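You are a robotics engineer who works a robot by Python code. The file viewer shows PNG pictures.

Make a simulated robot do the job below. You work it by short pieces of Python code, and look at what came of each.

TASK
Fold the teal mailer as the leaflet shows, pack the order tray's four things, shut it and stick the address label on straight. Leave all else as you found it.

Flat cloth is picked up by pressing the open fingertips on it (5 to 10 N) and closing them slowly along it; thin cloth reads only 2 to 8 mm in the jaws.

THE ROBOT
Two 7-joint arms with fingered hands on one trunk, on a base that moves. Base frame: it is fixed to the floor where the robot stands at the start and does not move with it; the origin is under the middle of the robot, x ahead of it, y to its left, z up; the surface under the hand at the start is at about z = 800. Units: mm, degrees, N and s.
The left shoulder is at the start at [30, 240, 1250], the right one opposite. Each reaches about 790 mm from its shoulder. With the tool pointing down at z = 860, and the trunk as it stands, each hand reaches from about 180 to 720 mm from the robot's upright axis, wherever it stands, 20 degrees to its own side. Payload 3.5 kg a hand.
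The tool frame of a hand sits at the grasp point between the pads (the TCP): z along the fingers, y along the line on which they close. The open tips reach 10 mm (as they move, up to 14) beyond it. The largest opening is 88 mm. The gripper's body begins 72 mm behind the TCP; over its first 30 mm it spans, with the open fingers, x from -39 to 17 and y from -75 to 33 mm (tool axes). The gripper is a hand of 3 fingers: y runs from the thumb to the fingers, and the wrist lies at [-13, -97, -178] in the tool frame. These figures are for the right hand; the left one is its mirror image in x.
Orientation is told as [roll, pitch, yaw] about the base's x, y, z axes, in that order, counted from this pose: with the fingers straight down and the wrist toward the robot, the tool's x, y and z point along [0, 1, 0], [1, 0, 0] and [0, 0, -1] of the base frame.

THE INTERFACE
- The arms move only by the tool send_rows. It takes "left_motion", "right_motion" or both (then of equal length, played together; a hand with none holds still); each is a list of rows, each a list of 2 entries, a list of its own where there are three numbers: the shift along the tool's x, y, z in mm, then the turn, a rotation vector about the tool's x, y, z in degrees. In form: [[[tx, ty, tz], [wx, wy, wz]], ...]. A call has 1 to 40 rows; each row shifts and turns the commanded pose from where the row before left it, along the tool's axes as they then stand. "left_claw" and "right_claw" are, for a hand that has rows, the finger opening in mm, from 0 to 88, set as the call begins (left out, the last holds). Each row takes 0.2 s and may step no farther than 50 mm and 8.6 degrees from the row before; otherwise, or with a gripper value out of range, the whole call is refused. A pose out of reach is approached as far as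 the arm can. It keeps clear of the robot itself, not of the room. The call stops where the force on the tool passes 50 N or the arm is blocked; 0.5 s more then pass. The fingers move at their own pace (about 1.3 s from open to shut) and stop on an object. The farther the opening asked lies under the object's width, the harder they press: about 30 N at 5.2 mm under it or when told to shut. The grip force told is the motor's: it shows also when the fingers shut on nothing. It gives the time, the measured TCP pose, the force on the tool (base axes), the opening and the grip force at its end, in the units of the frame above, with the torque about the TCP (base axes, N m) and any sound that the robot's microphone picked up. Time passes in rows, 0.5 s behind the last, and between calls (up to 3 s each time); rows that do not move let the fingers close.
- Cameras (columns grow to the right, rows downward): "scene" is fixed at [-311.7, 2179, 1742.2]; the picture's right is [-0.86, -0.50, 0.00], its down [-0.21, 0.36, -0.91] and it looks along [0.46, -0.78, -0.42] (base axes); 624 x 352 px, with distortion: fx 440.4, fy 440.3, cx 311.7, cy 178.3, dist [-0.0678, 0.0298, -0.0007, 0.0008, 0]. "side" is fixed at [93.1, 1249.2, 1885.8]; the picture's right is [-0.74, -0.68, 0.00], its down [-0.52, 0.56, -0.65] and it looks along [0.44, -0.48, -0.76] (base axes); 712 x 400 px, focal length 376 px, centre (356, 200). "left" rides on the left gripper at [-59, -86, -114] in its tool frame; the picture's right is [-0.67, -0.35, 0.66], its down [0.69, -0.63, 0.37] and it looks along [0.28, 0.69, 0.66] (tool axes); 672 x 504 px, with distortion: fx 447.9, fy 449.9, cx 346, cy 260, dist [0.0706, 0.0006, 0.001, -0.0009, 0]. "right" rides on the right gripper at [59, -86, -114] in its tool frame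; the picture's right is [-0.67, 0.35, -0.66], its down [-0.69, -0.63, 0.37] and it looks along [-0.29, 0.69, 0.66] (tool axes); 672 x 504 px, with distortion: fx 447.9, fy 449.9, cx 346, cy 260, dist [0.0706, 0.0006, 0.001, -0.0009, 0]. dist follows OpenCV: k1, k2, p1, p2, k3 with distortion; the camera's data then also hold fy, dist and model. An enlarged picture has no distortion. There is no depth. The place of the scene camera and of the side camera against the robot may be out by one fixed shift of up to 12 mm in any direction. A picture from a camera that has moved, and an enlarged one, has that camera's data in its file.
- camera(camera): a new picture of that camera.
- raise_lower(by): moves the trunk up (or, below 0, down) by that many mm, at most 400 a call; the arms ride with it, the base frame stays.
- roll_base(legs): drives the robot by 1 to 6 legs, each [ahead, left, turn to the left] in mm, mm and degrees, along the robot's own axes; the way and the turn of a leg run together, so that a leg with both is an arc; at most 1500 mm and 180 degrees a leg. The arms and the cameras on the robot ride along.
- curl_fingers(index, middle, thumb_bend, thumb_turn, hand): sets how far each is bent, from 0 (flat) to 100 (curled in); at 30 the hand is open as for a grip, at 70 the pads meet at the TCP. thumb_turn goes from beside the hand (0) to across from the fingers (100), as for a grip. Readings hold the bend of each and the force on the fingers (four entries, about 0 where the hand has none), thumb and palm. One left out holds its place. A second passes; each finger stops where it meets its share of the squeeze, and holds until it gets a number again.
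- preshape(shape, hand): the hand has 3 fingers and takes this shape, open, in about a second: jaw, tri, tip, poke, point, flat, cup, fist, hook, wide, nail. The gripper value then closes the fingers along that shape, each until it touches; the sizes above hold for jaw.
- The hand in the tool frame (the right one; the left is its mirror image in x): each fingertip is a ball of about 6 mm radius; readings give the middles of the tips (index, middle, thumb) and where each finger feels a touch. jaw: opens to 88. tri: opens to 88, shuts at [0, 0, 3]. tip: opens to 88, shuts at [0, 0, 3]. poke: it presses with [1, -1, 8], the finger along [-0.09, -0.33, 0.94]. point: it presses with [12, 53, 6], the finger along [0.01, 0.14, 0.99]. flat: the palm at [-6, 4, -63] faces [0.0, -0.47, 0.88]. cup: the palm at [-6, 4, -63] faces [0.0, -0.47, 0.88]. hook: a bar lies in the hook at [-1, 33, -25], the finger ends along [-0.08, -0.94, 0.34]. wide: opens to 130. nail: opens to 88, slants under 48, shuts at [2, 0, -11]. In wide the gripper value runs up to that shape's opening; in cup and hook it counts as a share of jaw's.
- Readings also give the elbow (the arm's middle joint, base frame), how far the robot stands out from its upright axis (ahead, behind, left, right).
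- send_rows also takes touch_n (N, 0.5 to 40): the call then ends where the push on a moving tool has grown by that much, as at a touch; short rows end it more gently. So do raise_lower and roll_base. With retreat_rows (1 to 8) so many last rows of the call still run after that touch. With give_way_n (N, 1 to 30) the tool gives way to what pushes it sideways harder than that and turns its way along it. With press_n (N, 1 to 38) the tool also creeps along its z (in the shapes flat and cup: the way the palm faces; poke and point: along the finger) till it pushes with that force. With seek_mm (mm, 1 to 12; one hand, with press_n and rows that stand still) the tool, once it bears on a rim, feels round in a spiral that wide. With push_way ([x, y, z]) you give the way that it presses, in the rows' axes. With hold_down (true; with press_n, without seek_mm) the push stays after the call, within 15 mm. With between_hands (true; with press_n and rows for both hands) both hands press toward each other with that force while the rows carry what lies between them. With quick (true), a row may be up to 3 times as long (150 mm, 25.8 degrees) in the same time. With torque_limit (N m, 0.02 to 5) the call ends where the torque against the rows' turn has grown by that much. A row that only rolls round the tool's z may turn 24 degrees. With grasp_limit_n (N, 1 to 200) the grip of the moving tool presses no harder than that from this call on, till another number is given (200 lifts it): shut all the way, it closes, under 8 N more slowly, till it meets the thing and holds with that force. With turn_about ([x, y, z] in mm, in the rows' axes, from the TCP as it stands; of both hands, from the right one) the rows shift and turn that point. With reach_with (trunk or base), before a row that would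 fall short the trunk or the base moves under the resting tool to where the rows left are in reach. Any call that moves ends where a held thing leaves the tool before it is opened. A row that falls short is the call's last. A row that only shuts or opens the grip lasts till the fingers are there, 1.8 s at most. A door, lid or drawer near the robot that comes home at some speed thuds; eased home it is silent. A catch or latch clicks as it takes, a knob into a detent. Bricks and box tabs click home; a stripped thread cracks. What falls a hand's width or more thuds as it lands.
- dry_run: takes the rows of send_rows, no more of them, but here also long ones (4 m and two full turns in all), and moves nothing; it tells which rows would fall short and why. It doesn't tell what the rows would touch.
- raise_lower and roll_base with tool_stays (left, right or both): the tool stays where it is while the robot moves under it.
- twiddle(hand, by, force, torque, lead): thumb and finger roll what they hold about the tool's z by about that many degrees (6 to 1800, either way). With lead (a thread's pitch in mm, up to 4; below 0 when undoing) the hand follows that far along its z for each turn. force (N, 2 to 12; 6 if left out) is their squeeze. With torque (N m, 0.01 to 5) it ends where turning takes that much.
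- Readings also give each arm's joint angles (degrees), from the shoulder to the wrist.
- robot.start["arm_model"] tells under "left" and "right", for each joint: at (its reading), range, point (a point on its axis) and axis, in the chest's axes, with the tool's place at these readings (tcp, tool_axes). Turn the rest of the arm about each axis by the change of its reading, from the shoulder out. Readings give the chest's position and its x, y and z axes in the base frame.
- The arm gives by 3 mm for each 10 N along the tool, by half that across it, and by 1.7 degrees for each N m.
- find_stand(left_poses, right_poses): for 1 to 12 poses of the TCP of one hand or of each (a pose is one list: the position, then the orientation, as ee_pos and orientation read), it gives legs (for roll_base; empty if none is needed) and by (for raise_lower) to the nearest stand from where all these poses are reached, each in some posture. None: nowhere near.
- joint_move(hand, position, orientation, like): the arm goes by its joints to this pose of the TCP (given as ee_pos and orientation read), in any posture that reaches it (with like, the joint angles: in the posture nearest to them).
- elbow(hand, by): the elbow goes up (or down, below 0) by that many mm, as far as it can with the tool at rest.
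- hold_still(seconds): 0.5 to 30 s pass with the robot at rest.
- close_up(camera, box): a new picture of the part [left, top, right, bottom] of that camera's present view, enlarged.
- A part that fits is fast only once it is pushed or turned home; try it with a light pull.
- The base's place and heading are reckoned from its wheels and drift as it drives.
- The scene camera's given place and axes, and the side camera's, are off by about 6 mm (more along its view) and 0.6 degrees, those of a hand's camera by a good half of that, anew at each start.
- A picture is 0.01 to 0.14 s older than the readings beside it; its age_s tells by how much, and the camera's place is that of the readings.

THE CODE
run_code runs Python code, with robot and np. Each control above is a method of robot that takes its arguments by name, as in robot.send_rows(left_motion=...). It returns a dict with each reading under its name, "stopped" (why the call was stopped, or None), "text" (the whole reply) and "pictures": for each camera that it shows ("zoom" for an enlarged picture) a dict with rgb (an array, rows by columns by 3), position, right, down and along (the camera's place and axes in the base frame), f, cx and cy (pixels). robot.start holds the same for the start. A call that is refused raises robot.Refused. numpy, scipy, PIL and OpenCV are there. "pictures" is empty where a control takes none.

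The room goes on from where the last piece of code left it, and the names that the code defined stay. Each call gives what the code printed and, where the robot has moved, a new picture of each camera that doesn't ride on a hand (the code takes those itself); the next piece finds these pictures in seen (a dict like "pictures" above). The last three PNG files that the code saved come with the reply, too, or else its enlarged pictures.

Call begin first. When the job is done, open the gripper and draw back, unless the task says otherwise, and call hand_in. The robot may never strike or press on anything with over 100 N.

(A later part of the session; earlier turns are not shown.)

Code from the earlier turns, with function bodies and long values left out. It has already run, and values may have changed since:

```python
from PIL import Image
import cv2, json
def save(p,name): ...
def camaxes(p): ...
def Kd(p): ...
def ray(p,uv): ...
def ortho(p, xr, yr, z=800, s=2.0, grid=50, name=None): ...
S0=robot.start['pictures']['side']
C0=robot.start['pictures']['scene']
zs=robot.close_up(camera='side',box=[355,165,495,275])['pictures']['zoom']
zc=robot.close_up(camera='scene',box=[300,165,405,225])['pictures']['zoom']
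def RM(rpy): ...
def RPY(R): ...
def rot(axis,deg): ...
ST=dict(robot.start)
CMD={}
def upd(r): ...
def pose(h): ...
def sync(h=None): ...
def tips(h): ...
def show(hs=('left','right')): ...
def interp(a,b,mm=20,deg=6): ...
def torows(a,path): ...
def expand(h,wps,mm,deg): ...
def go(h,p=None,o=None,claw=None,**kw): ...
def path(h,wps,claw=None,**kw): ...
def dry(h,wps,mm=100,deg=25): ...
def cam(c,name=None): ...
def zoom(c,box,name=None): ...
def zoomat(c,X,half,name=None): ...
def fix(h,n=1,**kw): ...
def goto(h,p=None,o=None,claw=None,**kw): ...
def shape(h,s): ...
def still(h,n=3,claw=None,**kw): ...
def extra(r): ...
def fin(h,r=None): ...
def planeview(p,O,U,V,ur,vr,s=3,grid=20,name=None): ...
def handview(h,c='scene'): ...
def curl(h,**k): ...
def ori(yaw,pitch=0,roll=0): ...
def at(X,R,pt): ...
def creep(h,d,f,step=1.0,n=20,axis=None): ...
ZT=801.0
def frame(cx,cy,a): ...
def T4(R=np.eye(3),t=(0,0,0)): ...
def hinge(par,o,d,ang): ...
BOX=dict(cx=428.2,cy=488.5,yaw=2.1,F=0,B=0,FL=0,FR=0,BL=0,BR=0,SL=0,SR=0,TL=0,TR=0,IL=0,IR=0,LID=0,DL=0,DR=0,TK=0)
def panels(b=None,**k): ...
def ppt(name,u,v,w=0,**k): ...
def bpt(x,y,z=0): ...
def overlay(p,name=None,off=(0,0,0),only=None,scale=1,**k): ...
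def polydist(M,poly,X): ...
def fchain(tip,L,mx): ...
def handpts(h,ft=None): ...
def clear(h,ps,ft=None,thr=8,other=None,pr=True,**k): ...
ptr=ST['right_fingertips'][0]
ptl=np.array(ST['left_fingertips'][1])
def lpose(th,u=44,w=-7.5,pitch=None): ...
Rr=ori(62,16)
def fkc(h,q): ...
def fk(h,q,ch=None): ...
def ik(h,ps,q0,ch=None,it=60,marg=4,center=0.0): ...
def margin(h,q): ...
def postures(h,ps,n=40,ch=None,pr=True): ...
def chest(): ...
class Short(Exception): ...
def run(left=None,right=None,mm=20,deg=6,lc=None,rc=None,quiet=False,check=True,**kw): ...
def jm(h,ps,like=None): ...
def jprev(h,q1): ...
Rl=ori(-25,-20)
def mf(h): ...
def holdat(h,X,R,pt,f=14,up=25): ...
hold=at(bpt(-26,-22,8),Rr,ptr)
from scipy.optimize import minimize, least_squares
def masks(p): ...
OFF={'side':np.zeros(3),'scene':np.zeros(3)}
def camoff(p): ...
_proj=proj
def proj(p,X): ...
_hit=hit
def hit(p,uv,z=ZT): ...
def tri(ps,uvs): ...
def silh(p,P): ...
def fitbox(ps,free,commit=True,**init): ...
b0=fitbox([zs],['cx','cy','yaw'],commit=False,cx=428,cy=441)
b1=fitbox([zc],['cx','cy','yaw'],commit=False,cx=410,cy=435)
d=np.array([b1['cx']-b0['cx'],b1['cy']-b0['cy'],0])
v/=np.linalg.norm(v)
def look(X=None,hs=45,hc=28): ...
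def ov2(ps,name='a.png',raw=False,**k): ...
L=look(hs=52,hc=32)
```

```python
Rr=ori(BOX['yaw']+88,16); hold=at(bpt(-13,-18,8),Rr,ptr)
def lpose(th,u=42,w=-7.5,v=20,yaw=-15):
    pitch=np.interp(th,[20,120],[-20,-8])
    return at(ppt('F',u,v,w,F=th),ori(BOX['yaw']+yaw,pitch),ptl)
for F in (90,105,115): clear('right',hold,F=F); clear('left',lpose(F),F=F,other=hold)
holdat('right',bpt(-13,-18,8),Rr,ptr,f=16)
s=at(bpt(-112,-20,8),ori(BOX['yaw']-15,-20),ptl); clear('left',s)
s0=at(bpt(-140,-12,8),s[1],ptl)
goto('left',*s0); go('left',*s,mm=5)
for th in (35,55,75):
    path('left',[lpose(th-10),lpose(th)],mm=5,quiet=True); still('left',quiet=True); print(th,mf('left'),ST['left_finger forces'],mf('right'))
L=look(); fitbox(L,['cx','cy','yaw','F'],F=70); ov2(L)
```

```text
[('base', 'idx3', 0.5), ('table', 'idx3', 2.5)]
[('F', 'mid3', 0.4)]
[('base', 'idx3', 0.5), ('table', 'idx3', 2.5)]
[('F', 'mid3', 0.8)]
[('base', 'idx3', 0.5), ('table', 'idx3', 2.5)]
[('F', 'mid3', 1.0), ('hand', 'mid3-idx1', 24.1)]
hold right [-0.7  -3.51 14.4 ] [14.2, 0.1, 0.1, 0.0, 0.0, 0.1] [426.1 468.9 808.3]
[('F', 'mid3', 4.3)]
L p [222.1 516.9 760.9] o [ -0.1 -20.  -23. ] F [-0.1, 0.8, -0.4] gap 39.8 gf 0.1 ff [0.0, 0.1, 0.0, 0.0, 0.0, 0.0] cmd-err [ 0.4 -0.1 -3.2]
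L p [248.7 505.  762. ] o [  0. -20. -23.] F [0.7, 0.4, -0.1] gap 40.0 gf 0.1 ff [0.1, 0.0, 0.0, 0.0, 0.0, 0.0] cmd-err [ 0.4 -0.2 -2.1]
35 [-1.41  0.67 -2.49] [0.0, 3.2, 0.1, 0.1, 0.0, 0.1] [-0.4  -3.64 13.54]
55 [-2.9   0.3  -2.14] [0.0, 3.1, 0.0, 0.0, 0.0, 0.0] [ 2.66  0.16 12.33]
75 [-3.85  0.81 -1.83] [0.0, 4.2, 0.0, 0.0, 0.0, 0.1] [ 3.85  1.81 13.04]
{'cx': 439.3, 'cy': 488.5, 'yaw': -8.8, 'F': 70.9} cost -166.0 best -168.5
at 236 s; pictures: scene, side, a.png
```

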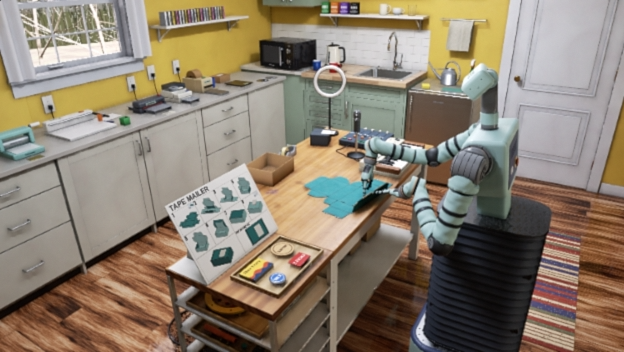

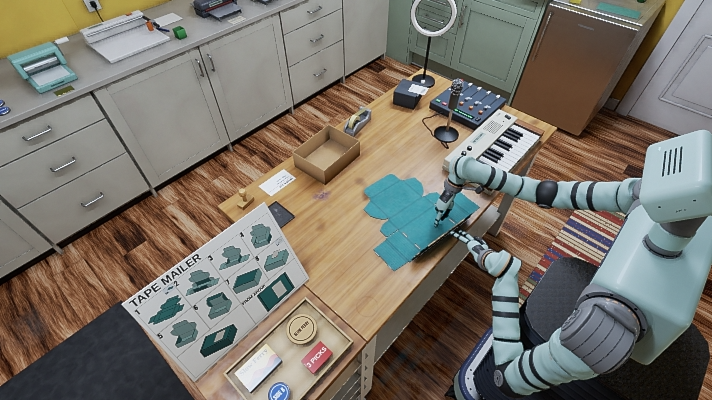

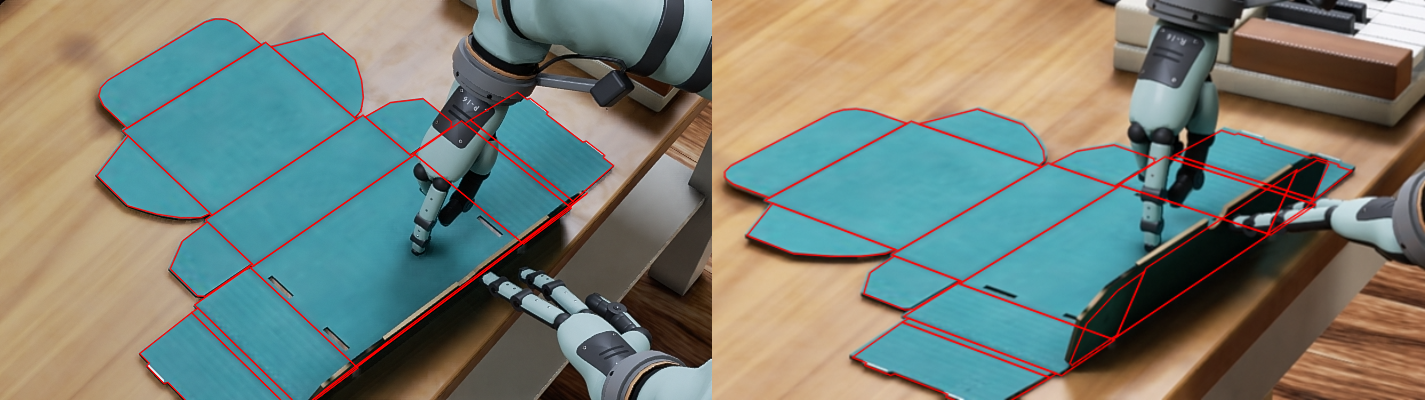

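```python
for th in (95,117):
    path('left',[lpose(th-11),lpose(th)],mm=5,quiet=True); still('left',quiet=True); print(th,mf('left'),ST['left_finger forces'],mf('right'))
L=look(); fitbox(L,['cx','cy','yaw','F'],F=112); ov2(L)
path('left',[lpose(100),lpose(80),lpose(65,w=-25)],mm=6)
L=look(); fitbox(L,['cx','cy','yaw','F'],F=85); ov2(L,'b.png')
```

```text
95 [-2.72 -0.03 -0.2 ] [0.0, 3.6, 0.1, 0.1, 0.0, 0.0] [ 3.65  0.5  13.52]
117 [-2.89  0.38  1.21] [0.1, 3.7, 0.0, 0.0, 0.0, 0.0] [ 3.39  0.41 13.64]
{'cx': 439.3, 'cy': 488.4, 'yaw': -8.7, 'F': 115.9} cost -165.1 best -166.2
L p [259.  508.5 788.1] o [  0.1 -14.6 -23.8] F [-0.5, -0.5, -1.0] gap 40.2 gf 0.0 ff [0.0, 0.0, 0.0, 0.0, 0.1, 0.0] cmd-err [-0. -0. -4.]
{'cx': 439.4, 'cy': 488.1, 'yaw': -8.7, 'F': 92.0} cost -169.1 best -171.1
at 245 s; pictures: scene, side, a.png, b.png
```

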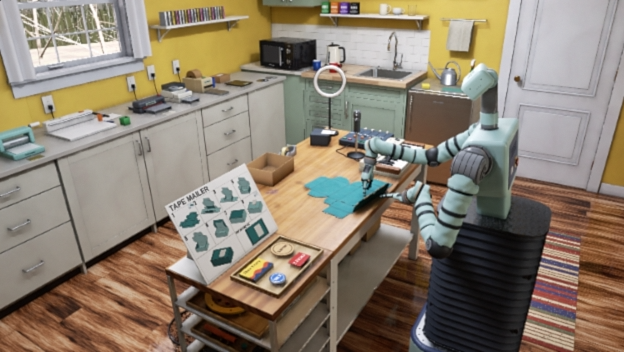

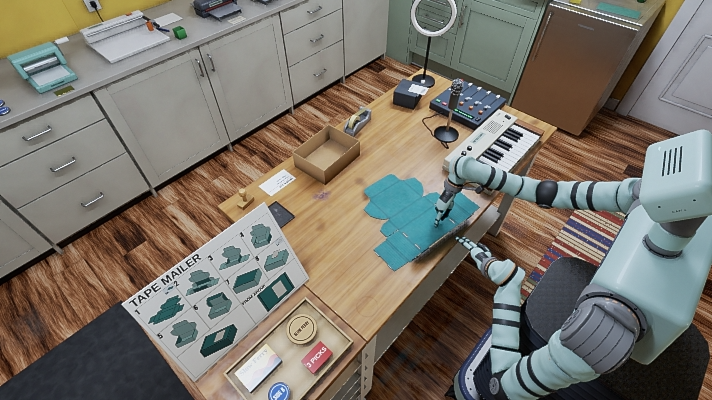

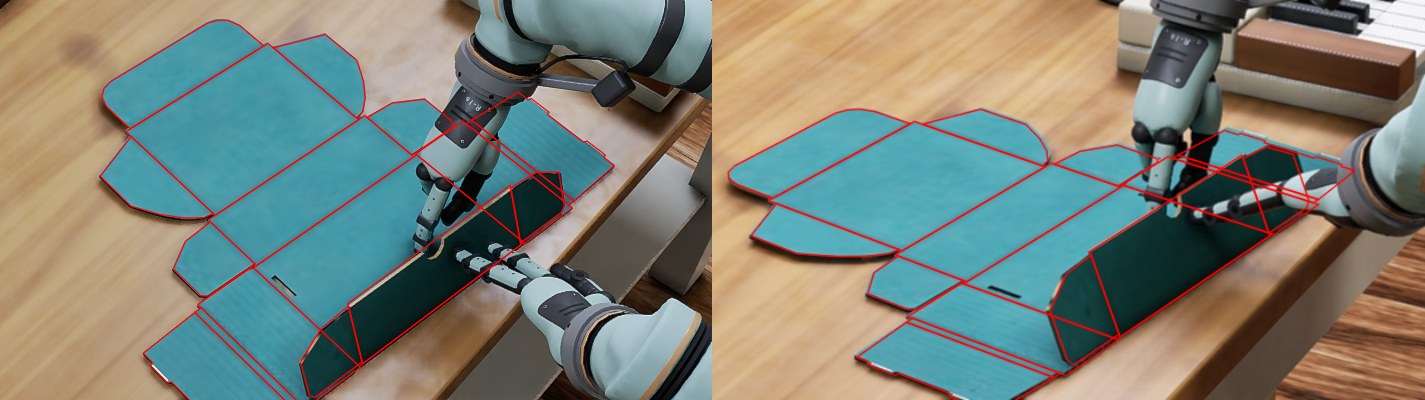

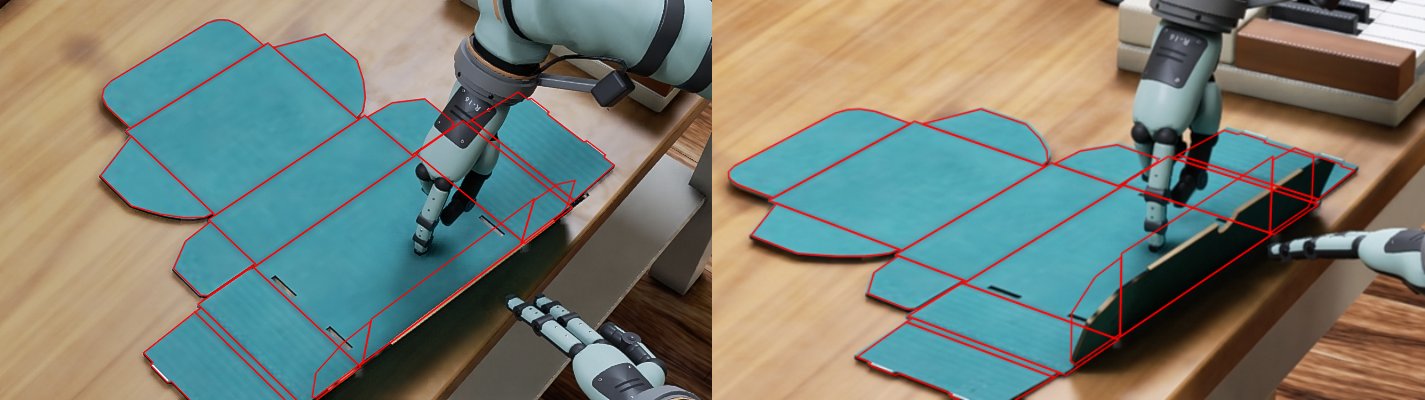

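```python
def classes(p):
    im=np.asarray(p['rgb']).astype(np.uint8); hsv=cv2.cvtColor(cv2.GaussianBlur(im,(3,3),0),cv2.COLOR_RGB2HSV).astype(int)
    H,S,V=hsv[...,0],hsv[...,1],hsv[...,2]
    teal=(H>=75)&(H<=105)&(S>105)&(V>14)
    wood=((H<=28)|(H>170))&(S>35)&(V>45)
    return teal&(V>118),teal&(V<62),teal,wood
def render(p,P):
    H,W=p['rgb'].shape[:2]; m=np.zeros((H,W,3),np.uint8); c=np.array(p['position'],float); L=[]
    for n,(M,poly) in P.items():
        X=np.array([(M@[u,v,0,1])[:3] for u,v in poly]); L.append((np.linalg.norm(X.mean(0)-c)+(300 if X[:,2].max()<ZT+8 else 0),X,M))
    for d,X,M in sorted(L,key=lambda t:-t[0]):
        uv=proj(p,X)
        if (np.abs(uv)>4000).any(): continue
        inner=(c-M[:3,3])@M[:3,2]>0
        cv2.fillPoly(m,[np.round(uv*16).astype(np.int32)],(255,0,0) if inner else (0,255,0),cv2.LINE_AA,4)
    return m
def fitbox(ps,free,commit=True,**init):
    b={**BOX,**init}; D=[]
    for p in ps:
        br,dk,t,w=[x.astype(np.float32) for x in classes(p)]
        D.append((p,np.stack([w-t+0.7*dk,w-t+0.7*br,0*w],-1)))
    sc=np.array([3 if k in('cx','cy','dz') else 2 if k=='yaw' else 5 for k in free])
    def cost(x):
        P=panels({**b,**dict(zip(free,x*sc))}); return sum(float(np.vdot(render(p,P).astype(np.float32),w)) for p,w in D)/255/1000
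    x=np.array([b[k] for k in free])/sc
    for st in(2.0,0.7):
        r=minimize(cost,x,method='Nelder-Mead',options=dict(initial_simplex=np.vstack([x,x+st*np.eye(len(x))]),xatol=0.03,fatol=0.003,maxfev=120*len(x))); x=r.x
    b.update({k:round(float(v),1) for k,v in zip(free,x*sc)})
    print({k:b[k] for k in free},'cost',round(r.fun,1),'best',round(-sum((w[...,:2].min(-1)<0).sum() for p,w in D)/1000,1))
    if commit: BOX.update(b)
    return b
fitbox(L,['cx','cy','yaw','F'],F=75)
upd(robot.hold_still(seconds=10))
L=look(); fitbox(L,['cx','cy','yaw','F']); ov2(L)
```

```text
{'cx': 439.7, 'cy': 488.3, 'yaw': -8.7, 'F': 70.4} cost -173.7 best -177.2
{'cx': 439.7, 'cy': 487.9, 'yaw': -8.6, 'F': 70.2} cost -173.7 best -177.2
at 255 s; pictures: scene, side, a.png
```

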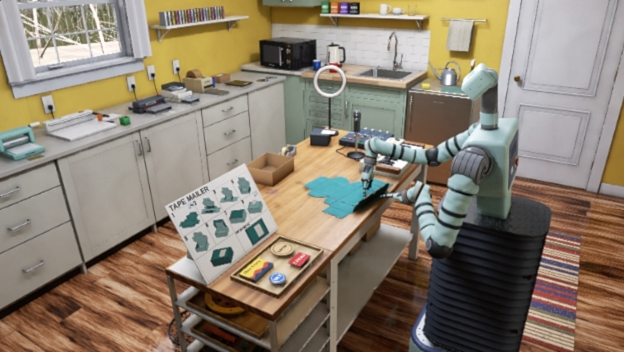

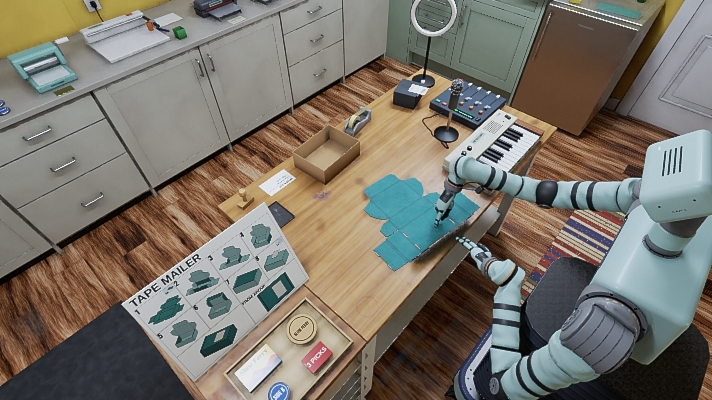

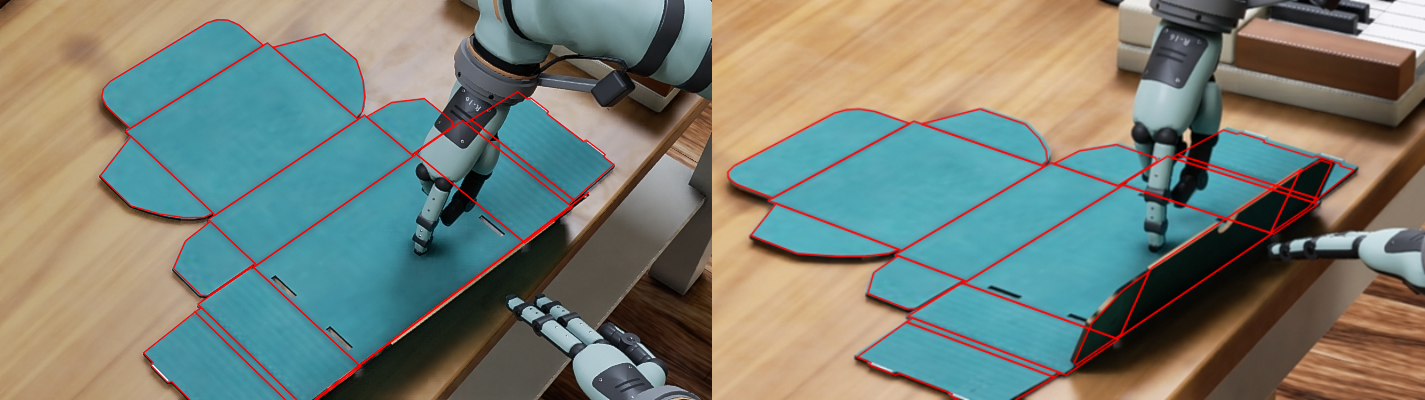

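```python
Rr=ori(BOX['yaw']+88,16); hold=at(bpt(14,-18,8),Rr,ptr)
def lpose(th,u=42,w=-7.5,v=20,yaw=-15):
    pitch=np.interp(th,[20,120,145],[-20,-8,-2])
    return at(ppt('F',u,v,w,F=th),ori(BOX['yaw']+yaw,pitch),ptl)
for F in (120,135,145): clear('right',hold,F=F); clear('left',lpose(F),F=F,other=hold)
holdat('right',bpt(14,-18,8),Rr,ptr,f=15)
goto('left',*lpose(65,w=-12))
path('left',[lpose(t) for t in (75,90,105,120,132,143)],mm=5,quiet=True); still('left',quiet=True); print(mf('left'),ST['left_finger forces'],mf('right'))
L=look(); fitbox(L,['cx','cy','yaw','F'],F=140); ov2(L)
path('left',[lpose(130),lpose(115),lpose(100),lpose(85,w=-25)],mm=6)
L=look(); fitbox(L,['cx','cy','yaw','F'],F=88); ov2(L,'b.png')
```

```text
[('base', 'idx3', 0.2), ('table', 'idx3', 2.2)]
[('F', 'mid3', 0.4)]
[('base', 'idx3', 0.2), ('table', 'idx3', 2.2)]
[('F', 'mid3', 0.6)]
[('base', 'idx3', 0.2), ('table', 'idx3', 2.2)]
[('F', 'mid3', 0.6)]
hold right [ 1.69 -2.78 14.41] [15.1, 0.1, 0.0, 0.1, 0.1, 0.1] [451.4 468.7 809.6]
L p [271.2 506.3 798. ] o [  0.1 -14.6 -23.4] F [-0.2, 0.5, -0.2] gap 40.6 gf 0.0 ff [0.0, 0.0, 0.0, 0.1, 0.0, 0.1] cmd-err [0.2 0.3 0.4]
[1.4  0.24 6.52] [6.2, 11.1, 0.1, 0.0, 0.1, 0.1] [ 1.54 -3.63 15.26]
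{'cx': 438.9, 'cy': 489.0, 'yaw': -8.8, 'F': 119.3} cost -173.0 best -175.4
L p [270.  508.3 809.5] o [  0.  -12.4 -23.7] F [1.5, -0.6, 1.2] gap 38.3 gf 0.5 ff [0.0, 1.7, 0.0, 0.0, 0.0, 0.0] cmd-err [1.  0.1 1.8]
{'cx': 438.9, 'cy': 488.9, 'yaw': -8.8, 'F': 38.7} cost -193.1 best -199.1
at 272 s; pictures: scene, side, a.png, b.png
```

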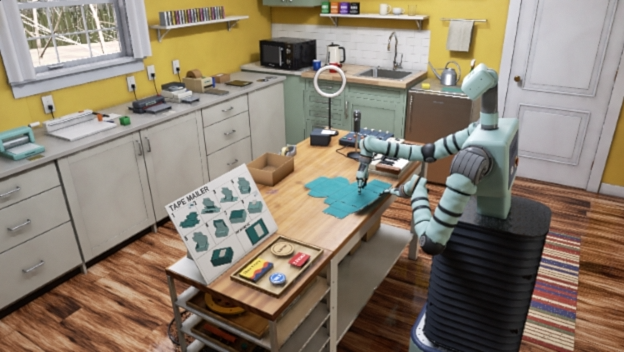

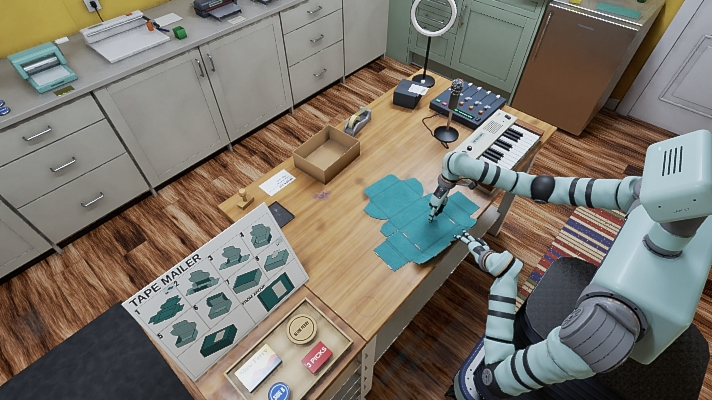

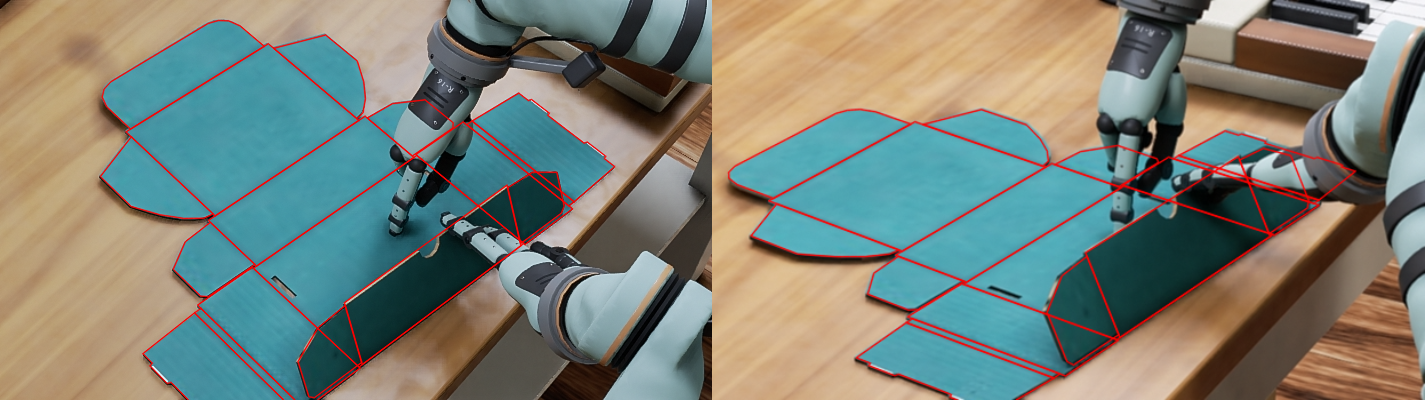

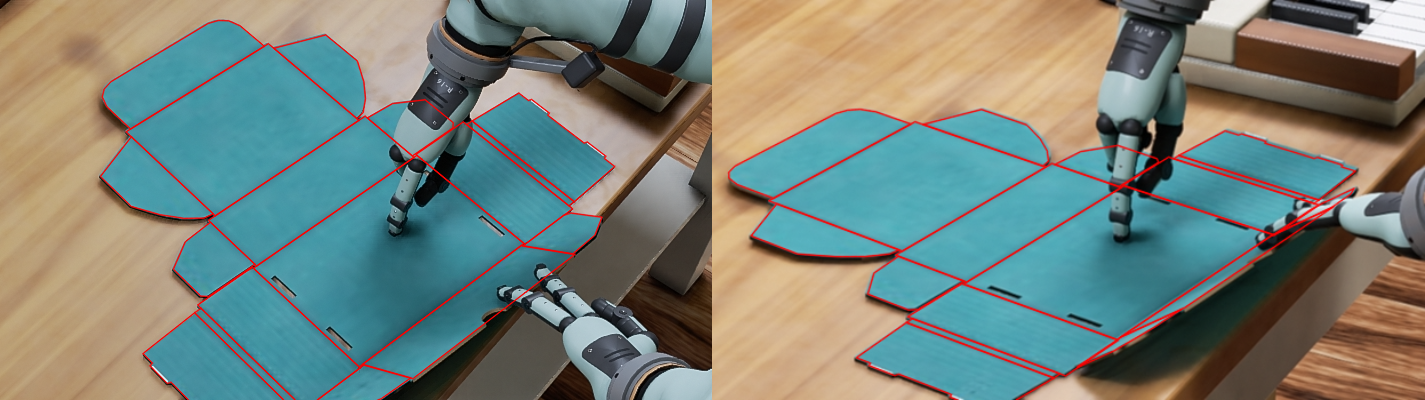

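```python
fin('left')
path('left',[(CMD['left'][0]+[15,0,20],None),(CMD['left'][0]+[15,0,45],None),(CMD['left'][0]+[-60,20,45],None)],mm=6)
L=look(); fitbox(L,['cx','cy','yaw','F'],F=68); ov2(L,'b.png'); fin('left')
```

```text
['left_torque: [0.02, -0.09, -0.03]', 'left_bend: [0.0, 6.0, 98.0, 0.0]', 'left_fingertips: [[-16.3, 82.1, -22.1], [9.8, 83.6, -9.9], [-34.1, 37.5, -44.3]]', 'left_touch: [-, [8.9, 79.6, -7.5], -]']
L p [209.3 528.2 852.7] o [  0.  -12.2 -23.6] F [-0.8, 0.3, 0.5] gap 40.1 gf 0.1 ff [0.0, 0.0, 0.0, 0.0, 0.1, 0.1] cmd-err [ 0.3 -0.  -0. ]
{'cx': 438.7, 'cy': 489.4, 'yaw': -8.7, 'F': 55.5} cost -182.1 best -185.5
['left_torque: [0.0, 0.0, -0.01]', 'left_bend: [0.0, 0.0, 97.0, 0.0]', 'left_fingertips: [[-10.5, 81.3, -20.6], [9.2, 89.2, -17.5], [-33.1, 37.5, -44.9]]']
at 277 s; pictures: scene, side, b.png
```

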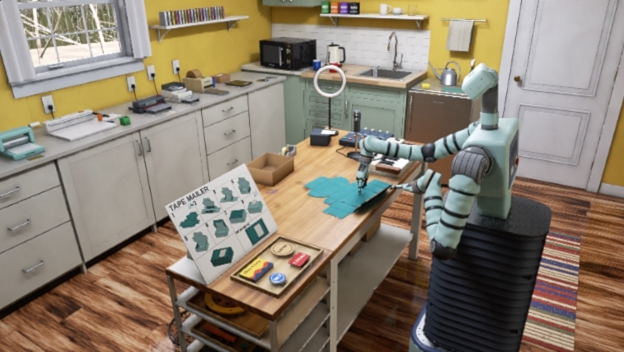

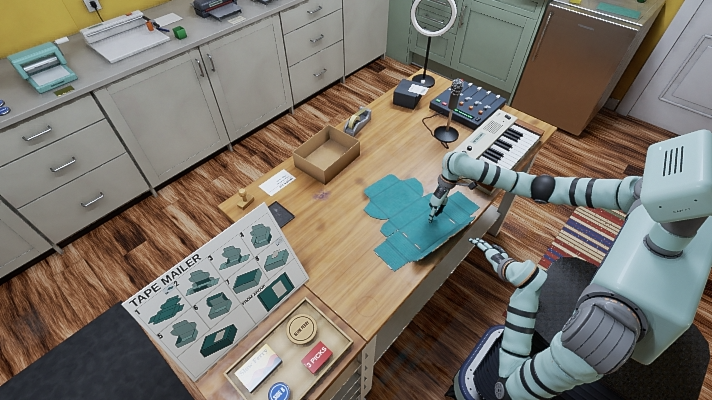

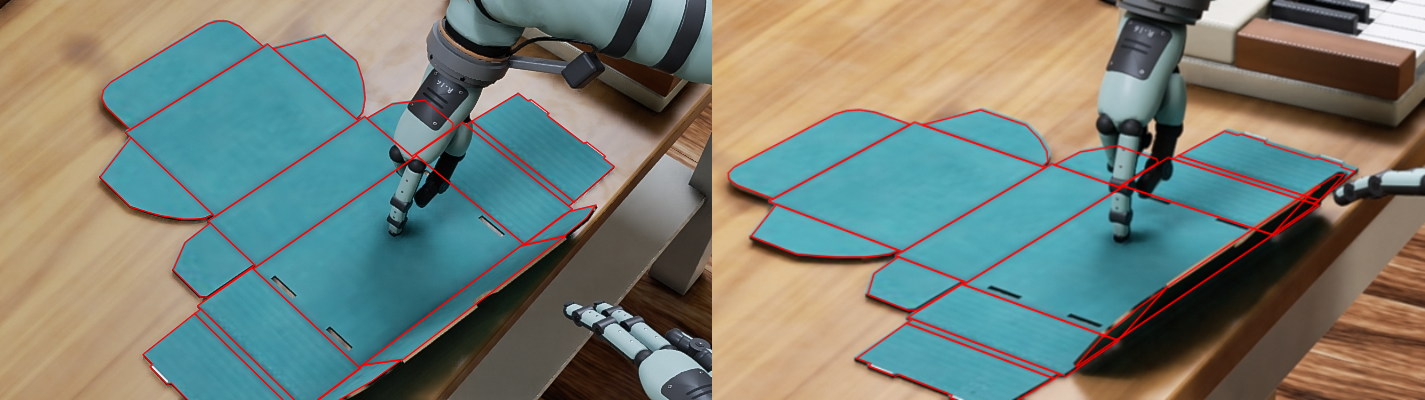

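```python
path('left',[lpose(45,w=-35),lpose(50,u=38,w=-14)],quiet=True); fix('left')
path('left',[lpose(t,u=38) for t in (60,75,90,105,112)],mm=5,quiet=True)
for th in (115,119,123,127,131):
    go('left',*lpose(th,u=38),quiet=True); still('left',quiet=True); print(th,mf('left'),ST['left_finger forces'],mf('right'),np.round(tips('left')[1]-ppt('F',38,20,-7.5,F=th),1))
    if ST['left_finger forces'][1]>6.5: break
L=look(); fitbox(L,['cx','cy','yaw','F'],F=118); ov2(L)
for i in range(3):
    upd(robot.hold_still(seconds=8)); print(mf('left'),ST['left_finger forces'])
path('left',[lpose(110,u=38),lpose(95,u=38),lpose(80,u=38),lpose(65,u=38,w=-25)],mm=6)
L=look(); fitbox(L,['cx','cy','yaw','F'],F=75); ov2(L,'b.png')
```

```text
115 [-3.14  0.76 -0.53] [0.0, 2.1, 0.0, 0.1, 0.0, 0.1] [ 1.39 -2.58 14.58] [ 9.8  1.7 13.5]
119 [-2.22  0.4   1.07] [0.0, 3.4, 0.0, 0.0, 0.0, 0.0] [ 1.65 -2.92 15.05] [ -0.3 -14.5  10.9]
123 [-2.4   0.43  1.51] [0.1, 1.9, 0.0, 0.1, 0.0, 0.0] [ 1.28 -2.6  14.26] [12.5  7.4 15.6]
127 [-2.3   0.12  1.2 ] [0.1, 2.9, 0.0, 0.1, 0.0, 0.0] [ 1.79 -2.1  14.65] [ -9.4 -10.2  -3.7]
131 [-2.89  0.28  1.98] [0.0, 3.2, 0.0, 0.0, 0.1, 0.1] [ 2.14 -1.44 13.8 ] [4.2 5.4 6.2]
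{'cx': 439.2, 'cy': 489.5, 'yaw': -8.9, 'F': 125.3} cost -174.4 best -176.3
[-2.46  0.21  1.56] [0.1, 2.7, 0.1, 0.0, 0.0, 0.0]
[-2.15  0.13  1.3 ] [0.1, 2.0, 0.0, 0.0, 0.0, 0.1]
[-2.09  0.24  1.47] [0.1, 3.6, 0.1, 0.1, 0.0, 0.0]
L p [262.  508.3 789.8] o [  0.1 -14.4 -23.8] F [0.2, 0.1, -0.1] gap 40.1 gf 0.1 ff [0.0, 0.0, 0.0, 0.1, 0.0, 0.0] cmd-err [ 1.3 -1.7  1.3]
{'cx': 438.7, 'cy': 489.6, 'yaw': -8.8, 'F': 87.6} cost -173.7 best -177.2
at 319 s; pictures: scene, side, a.png, b.png
```

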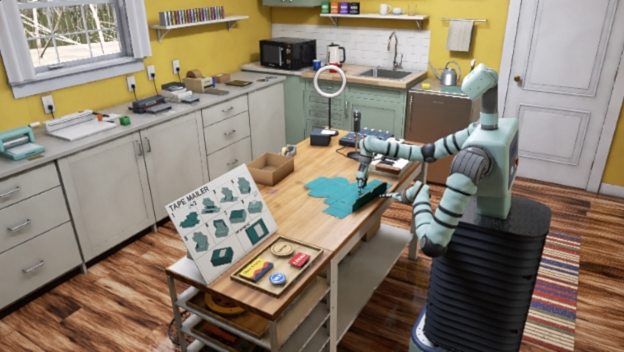

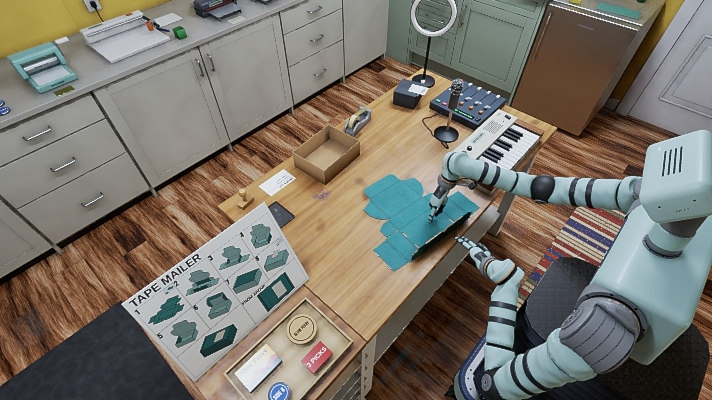

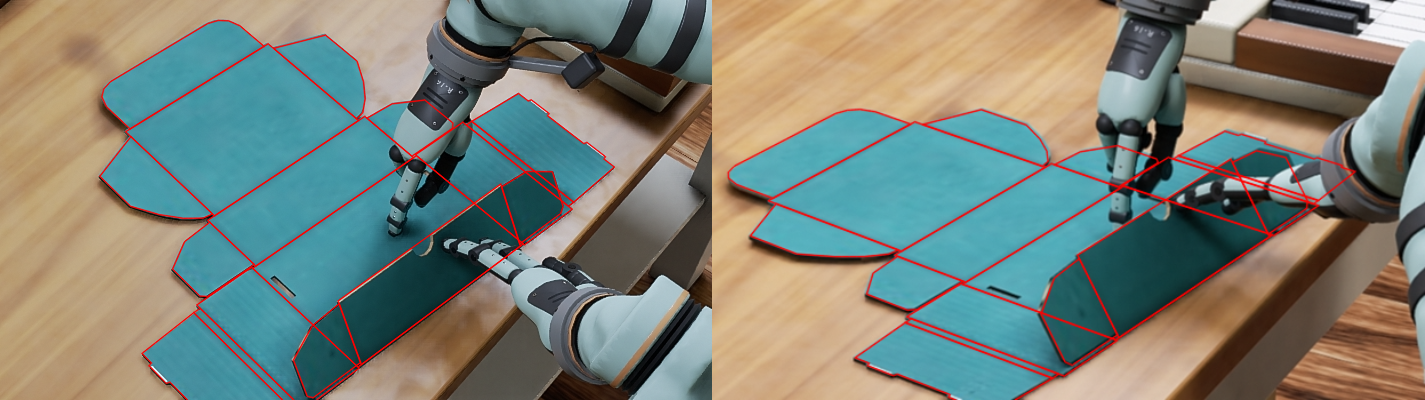

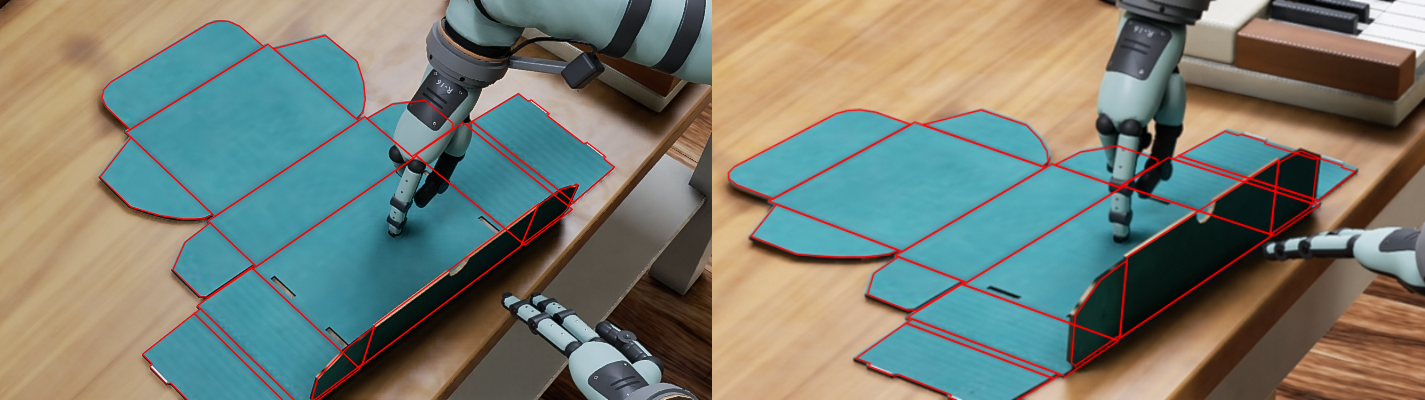

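```python
go('left',[330,760,900],ori(-25,-10),quiet=True)
go('right',CMD['right'][0]+[0,0,90],quiet=True)
shape('right','jaw')
def bR(yaw=0,pitch=0,roll=0): return ori(BOX['yaw']+yaw,pitch,roll)
g=ppt('F',42,30,0)
goto('right',g+[0,0,50],bR(),claw=30)
goto('right',g,bR()); print(ST['right_fingertips'])
still('right',n=5,claw=0,grasp_limit_n=10); fin('right')
# plan
def carry(h,to,n=12,dz=0):
    c0=np.array([BOX['cx'],BOX['cy'],0]); p,R=CMD[h]; W=[]
    for t in np.linspace(0,1,n+1)[1:]:
        Q=rot([0,0,1],(to[2]-BOX['yaw'])*t); c=c0+(np.array([to[0],to[1],dz])-c0)*t
        W.append((c+Q@(p-c0),Q@R))
    return W
W=carry('right',(425,540,90)); dry('right',W)
L=look(); ov2(L)
```

```text
R p [373.2 470.8 894.2] o [-0.2  0.2 -8.6] F [0.3, 0.2, 0.2] gap 27.2 gf 0.1 ff [0.0, 0.0, 0.0, 0.1, 0.0, 0.0] cmd-err [-0.6  1.5  0.2]
R p [373.  468.9 842.9] o [-0.2 -0.1 -8.8] F [0.1, 0.5, -0.4] gap 27.2 gf 0.0 ff [0.0, 0.0, 0.0, 0.1, 0.0, 0.1] cmd-err [-0.8 -0.4 -1.1]
[[4.3, 21.1, 4.1], [-8.8, 20.9, 3.1], [0.1, -20.7, 2.3]]
R p [373.  468.5 843.1] o [-0.2  0.  -8.7] F [-0.1, -0.6, 0.4] gap 0.0 gf 10.0 ff [8.4, 2.3, 0.0, 0.0, 10.4, 0.0] cmd-err [-0.8 -0.8 -0.9]
['right_mean force: [0.1, 0.05, 0.04]', 'right_torque: [0.0, -0.02, -0.01]', 'right_bend: [69.0, 71.0, 70.0, 100.0]', 'right_fingertips: [[4.6, 2.0, 2.6], [-10.0, 2.6, 3.3], [0.1, -7.6, 2.6]]', 'right_touch: [[5.1, -1.0, 3.1], [-9.6, -0.7, 3.1], [-0.4, -3.7, 3.0]]']
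dry: every row is in reach
right fingertips at the last pose, as now bent (base frame): [[450.0, 481.0, 840.0], [465.0, 482.0, 840.0], [455.0, 471.0, 840.0]]
at 335 s; pictures: scene, side, a.png
```

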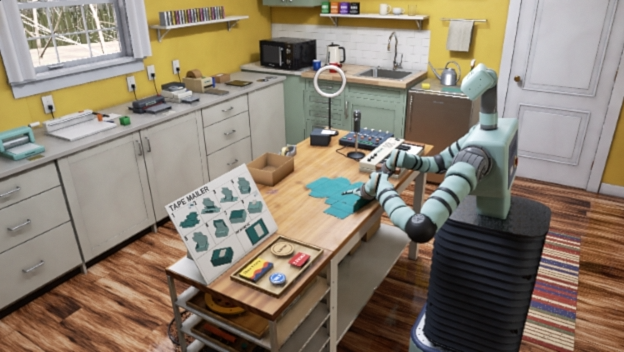

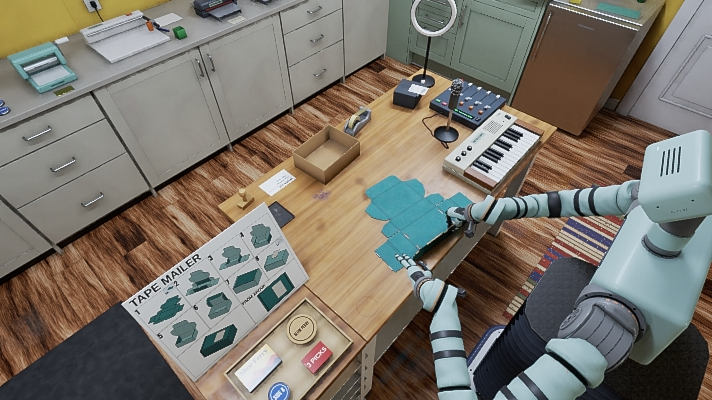

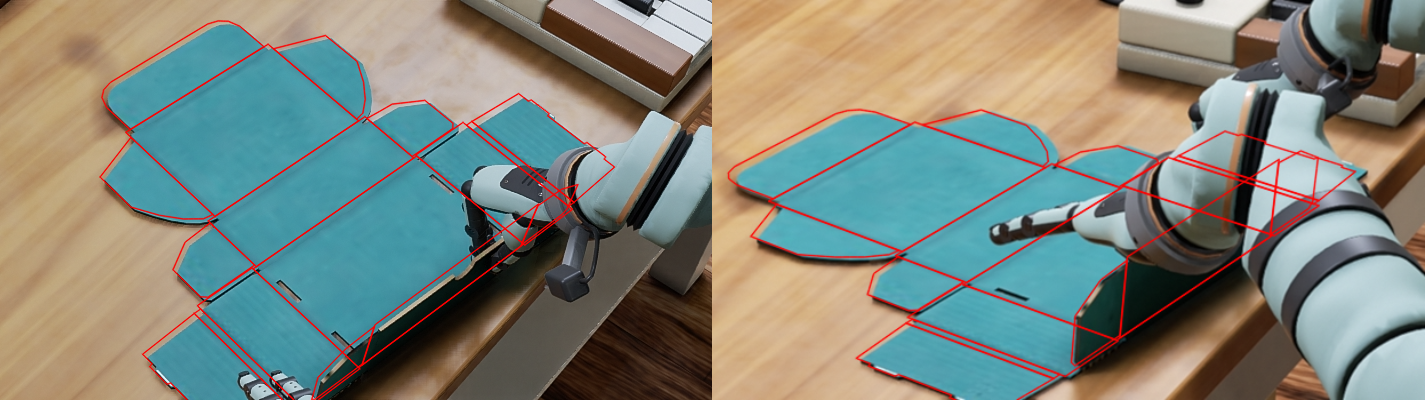

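```python
go('left',[320,900,930],ori(-25,-10),quiet=True)
path('right',W,mm=8,deg=3.5); fin('right')
BOX.update(cx=425,cy=537,yaw=88)
L=look(hs=55,hc=34); fitbox(L,['cx','cy','yaw','F']); ov2(L)
```

```text
R p [455.3 478.2 842.8] o [ 0.2  0.3 89.7] F [-0.9, 0.7, -0.3] gap 0.0 gf 10.2 ff [8.7, 3.2, 0.1, 0.0, 11.9, 0.0] cmd-err [ 0.3 -0.7 -1.2]
['right_torque: [0.0, 0.01, -0.04]', 'right_bend: [68.0, 71.0, 69.0, 100.0]', 'right_fingertips: [[6.0, 3.4, 3.7], [-9.0, 2.1, 1.8], [-0.5, -7.9, 2.3]]', 'right_touch: [[6.3, -1.0, 2.5], [-9.8, -1.8, 1.9], [0.1, -3.9, 2.7]]']
{'cx': 422.9, 'cy': 535.9, 'yaw': 85.7, 'F': 92.5} cost -147.0 best -152.6
at 345 s; pictures: scene, side, a.png
```

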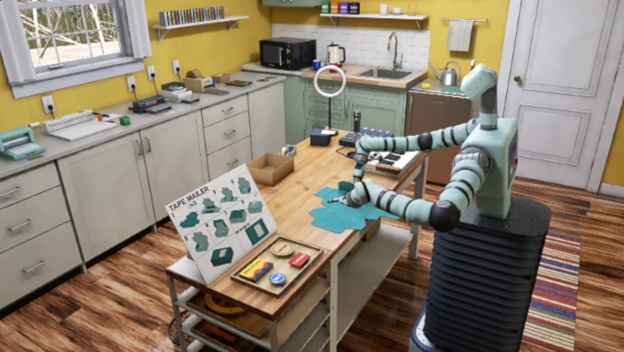

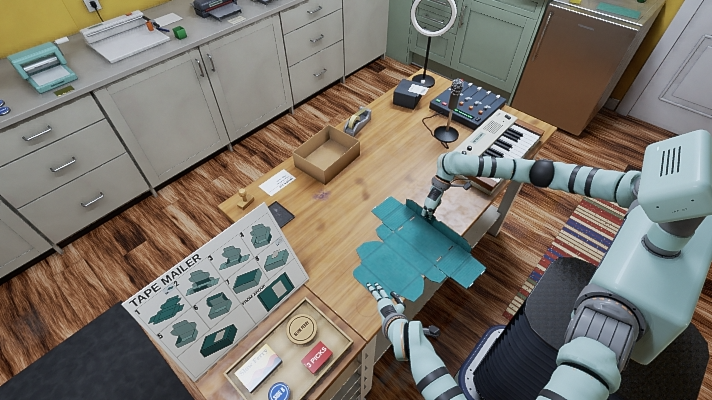

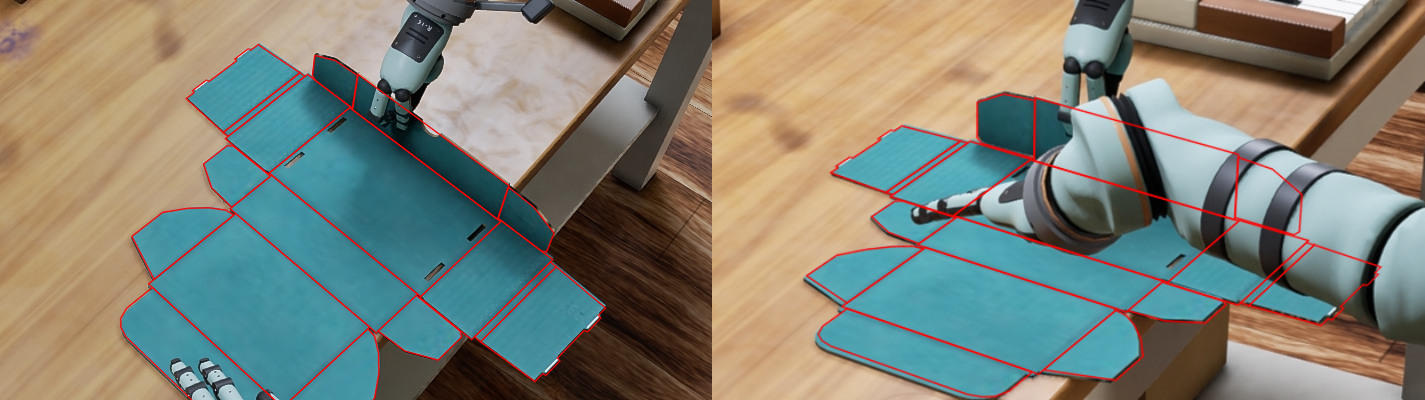

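```python
still('right',n=5,claw=30,quiet=True); sync('right'); go('right',CMD['right'][0]+[0,0,70],quiet=True)
shape('right','point'); upd(robot.hold_still(seconds=1)); ptr=np.array(ST['right_fingertips'][0]); FTP=np.array(ST['right_fingertips']); print(FTP)
L=look(hs=55,hc=34); fitbox(L,['cx','cy','yaw','F'])
def minclear(h,ps,ft=None,skip=(('base','idx3'),('table','idx3')),**k):
    o=[x for x in clear(h,ps,ft,thr=60,pr=False,**k) if (x[0],x[1]) not in skip]
    return min(o,key=lambda x:x[2]) if o else ('-','-',60)
for X,Bs in(((15,25),(60,80,100)),((0,25),(80,100,110)),((-25,30),(110,125,135)),((-35,40),(110,125,135))):
    res=[]
    for yaw in(-90,-75,-60,-45):
        for pit in(16,5,-10):
            for rl in(0,15):
                ps=at(bpt(*X,8),bR(yaw,pit,rl),ptr); m=min((minclear('right',ps,B=b,skip=(('base','idx3'),('table','idx3'),('base','idx2'),('table','idx2'))) for b in Bs),key=lambda x:x[2]); res.append((m[2],yaw,pit,rl,m))
    print(X,sorted(res,reverse=True)[:5])
```

```text
[[ 12.1  51.9   0.4]
 [ -7.8  -6.3 -48.3]
 [ 14.9  26.6 -22.2]]
{'cx': 422.3, 'cy': 535.6, 'yaw': 86.5, 'F': 93.0} cost -147.6 best -152.7
(15, 25) [(24.4, -75, -10, 0, ('F', 'palm', 24.4)), (20.2, -60, 5, 0, ('F', 'mid3', 20.2)), (18.6, -90, -10, 15, ('SL', 'mid2', 18.6)), (18.5, -75, 5, 15, ('F', 'palm', 18.5)), (17.9, -45, 16, 0, ('F', 'mid2', 17.9))]
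(0, 25) [(13.7, -75, -10, 0, ('F', 'mid3', 13.7)), (10.3, -75, 5, 0, ('DL', 'cam', 10.3)), (8.4, -60, 16, 0, ('TK', 'wrist', 8.4)), (8.4, -90, -10, 0, ('DL', 'flange', 8.4)), (8.0, -75, 16, 15, ('F', 'mid3', 8.0))]
(-25, 30) [(-7.0, -45, -10, 0, ('F', 'th2', -7.0)), (-7.2, -60, 5, 15, ('F', 'th2', -7.2)), (-7.2, -60, -10, 15, ('F', 'idx1', -7.2)), (-7.2, -75, -10, 0, ('F', 'mid2', -7.2)), (-7.7, -90, -10, 15, ('F', 'mid1', -7.7))]
(-35, 40) [(-5.0, -90, 5, 15, ('F', 'mid1', -5.0)), (-5.8, -45, 5, 0, ('F', 'th3', -5.8)), (-6.2, -75, 5, 15, ('F', 'th2', -6.2)), (-6.9, -60, -10, 0, ('F', 'th2', -6.9)), (-6.9, -75, 5, 0, ('DL', 'palm', -6.9))]
at 351 s; pictures: scene, side, 405_zoom.png, 406_zoom.png
```

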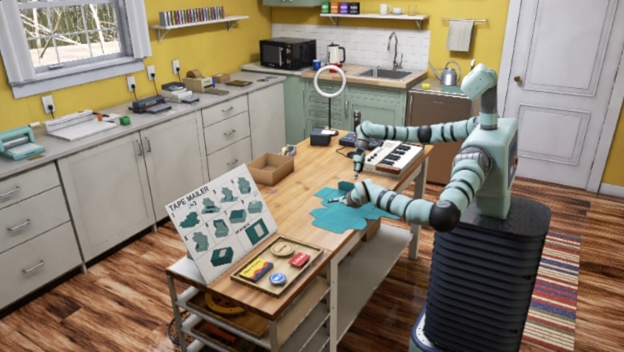

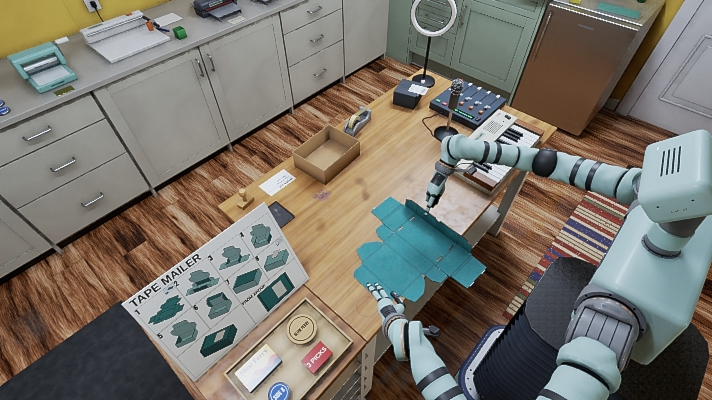

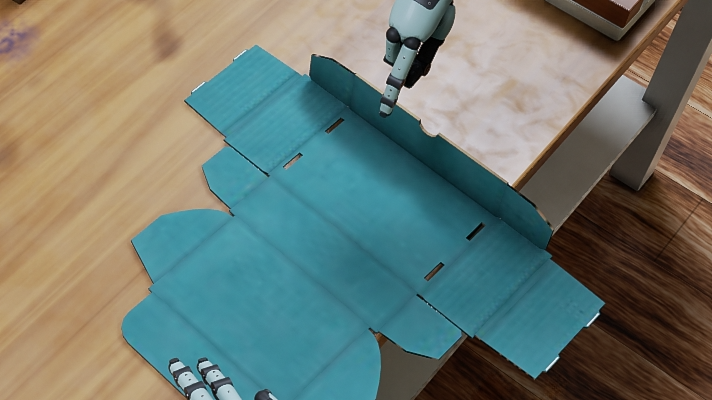

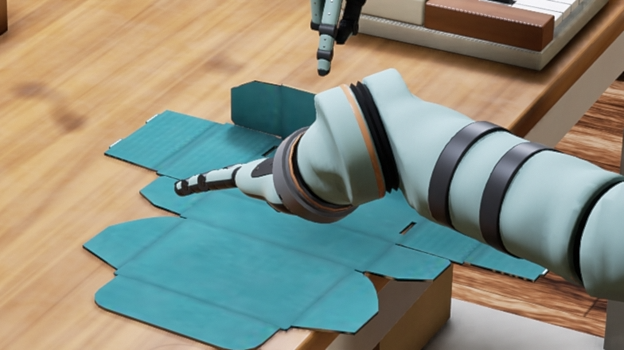

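```python
for X in((10,60),(0,60),(-10,60),(0,75),(10,75)):
    res=[]
    for yaw in(-90,-80,-70):
        for pit in(-5,-15,-22):
            for rl in(-10,0,15):
                ps=at(bpt(*X,8),bR(yaw,pit,rl),ptr); m=min((minclear('right',ps,B=b,skip=(('base','idx3'),('table','idx3'),('base','idx2'),('table','idx2'))) for b in (0,115,133)),key=lambda x:x[2]); res.append((m[2],yaw,pit,rl,m[:2]))
    print(X,sorted(res,reverse=True)[:4])
```

```text
(10, 60) [(3.6, -80, -15, 15, ('DL', 'palm')), (2.0, -90, -22, 15, ('DL', 'palm')), (1.1, -70, -5, 15, ('DL', 'palm')), (0.9, -70, -22, 0, ('DL', 'palm'))]
(0, 60) [(3.6, -90, -22, 15, ('SL', 'mid1')), (2.7, -90, -15, 15, ('DL', 'palm')), (2.2, -70, -15, 0, ('DL', 'palm')), (1.7, -70, -22, 0, ('FL', 'palm'))]
(-10, 60) [(5.0, -70, -22, -10, ('FL', 'mid2')), (4.1, -80, -22, 0, ('FL', 'palm')), (1.9, -80, -15, 0, ('DL', 'palm')), (1.6, -70, -15, -10, ('DL', 'palm'))]
(0, 75) [(6.3, -70, -22, 0, ('FL', 'palm')), (5.0, -90, -15, 15, ('DL', 'palm')), (3.6, -90, -22, 15, ('SL', 'mid1')), (2.8, -80, -22, 0, ('DL', 'idx1'))]
(10, 75) [(3.6, -80, -15, 15, ('DL', 'palm')), (3.6, -80, -22, 15, ('SL', 'mid1')), (3.6, -90, -22, 15, ('SL', 'mid1')), (1.3, -70, -22, 0, ('DL', 'idx1'))]
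at 351 s; pictures: none, as the robot has not moved
```

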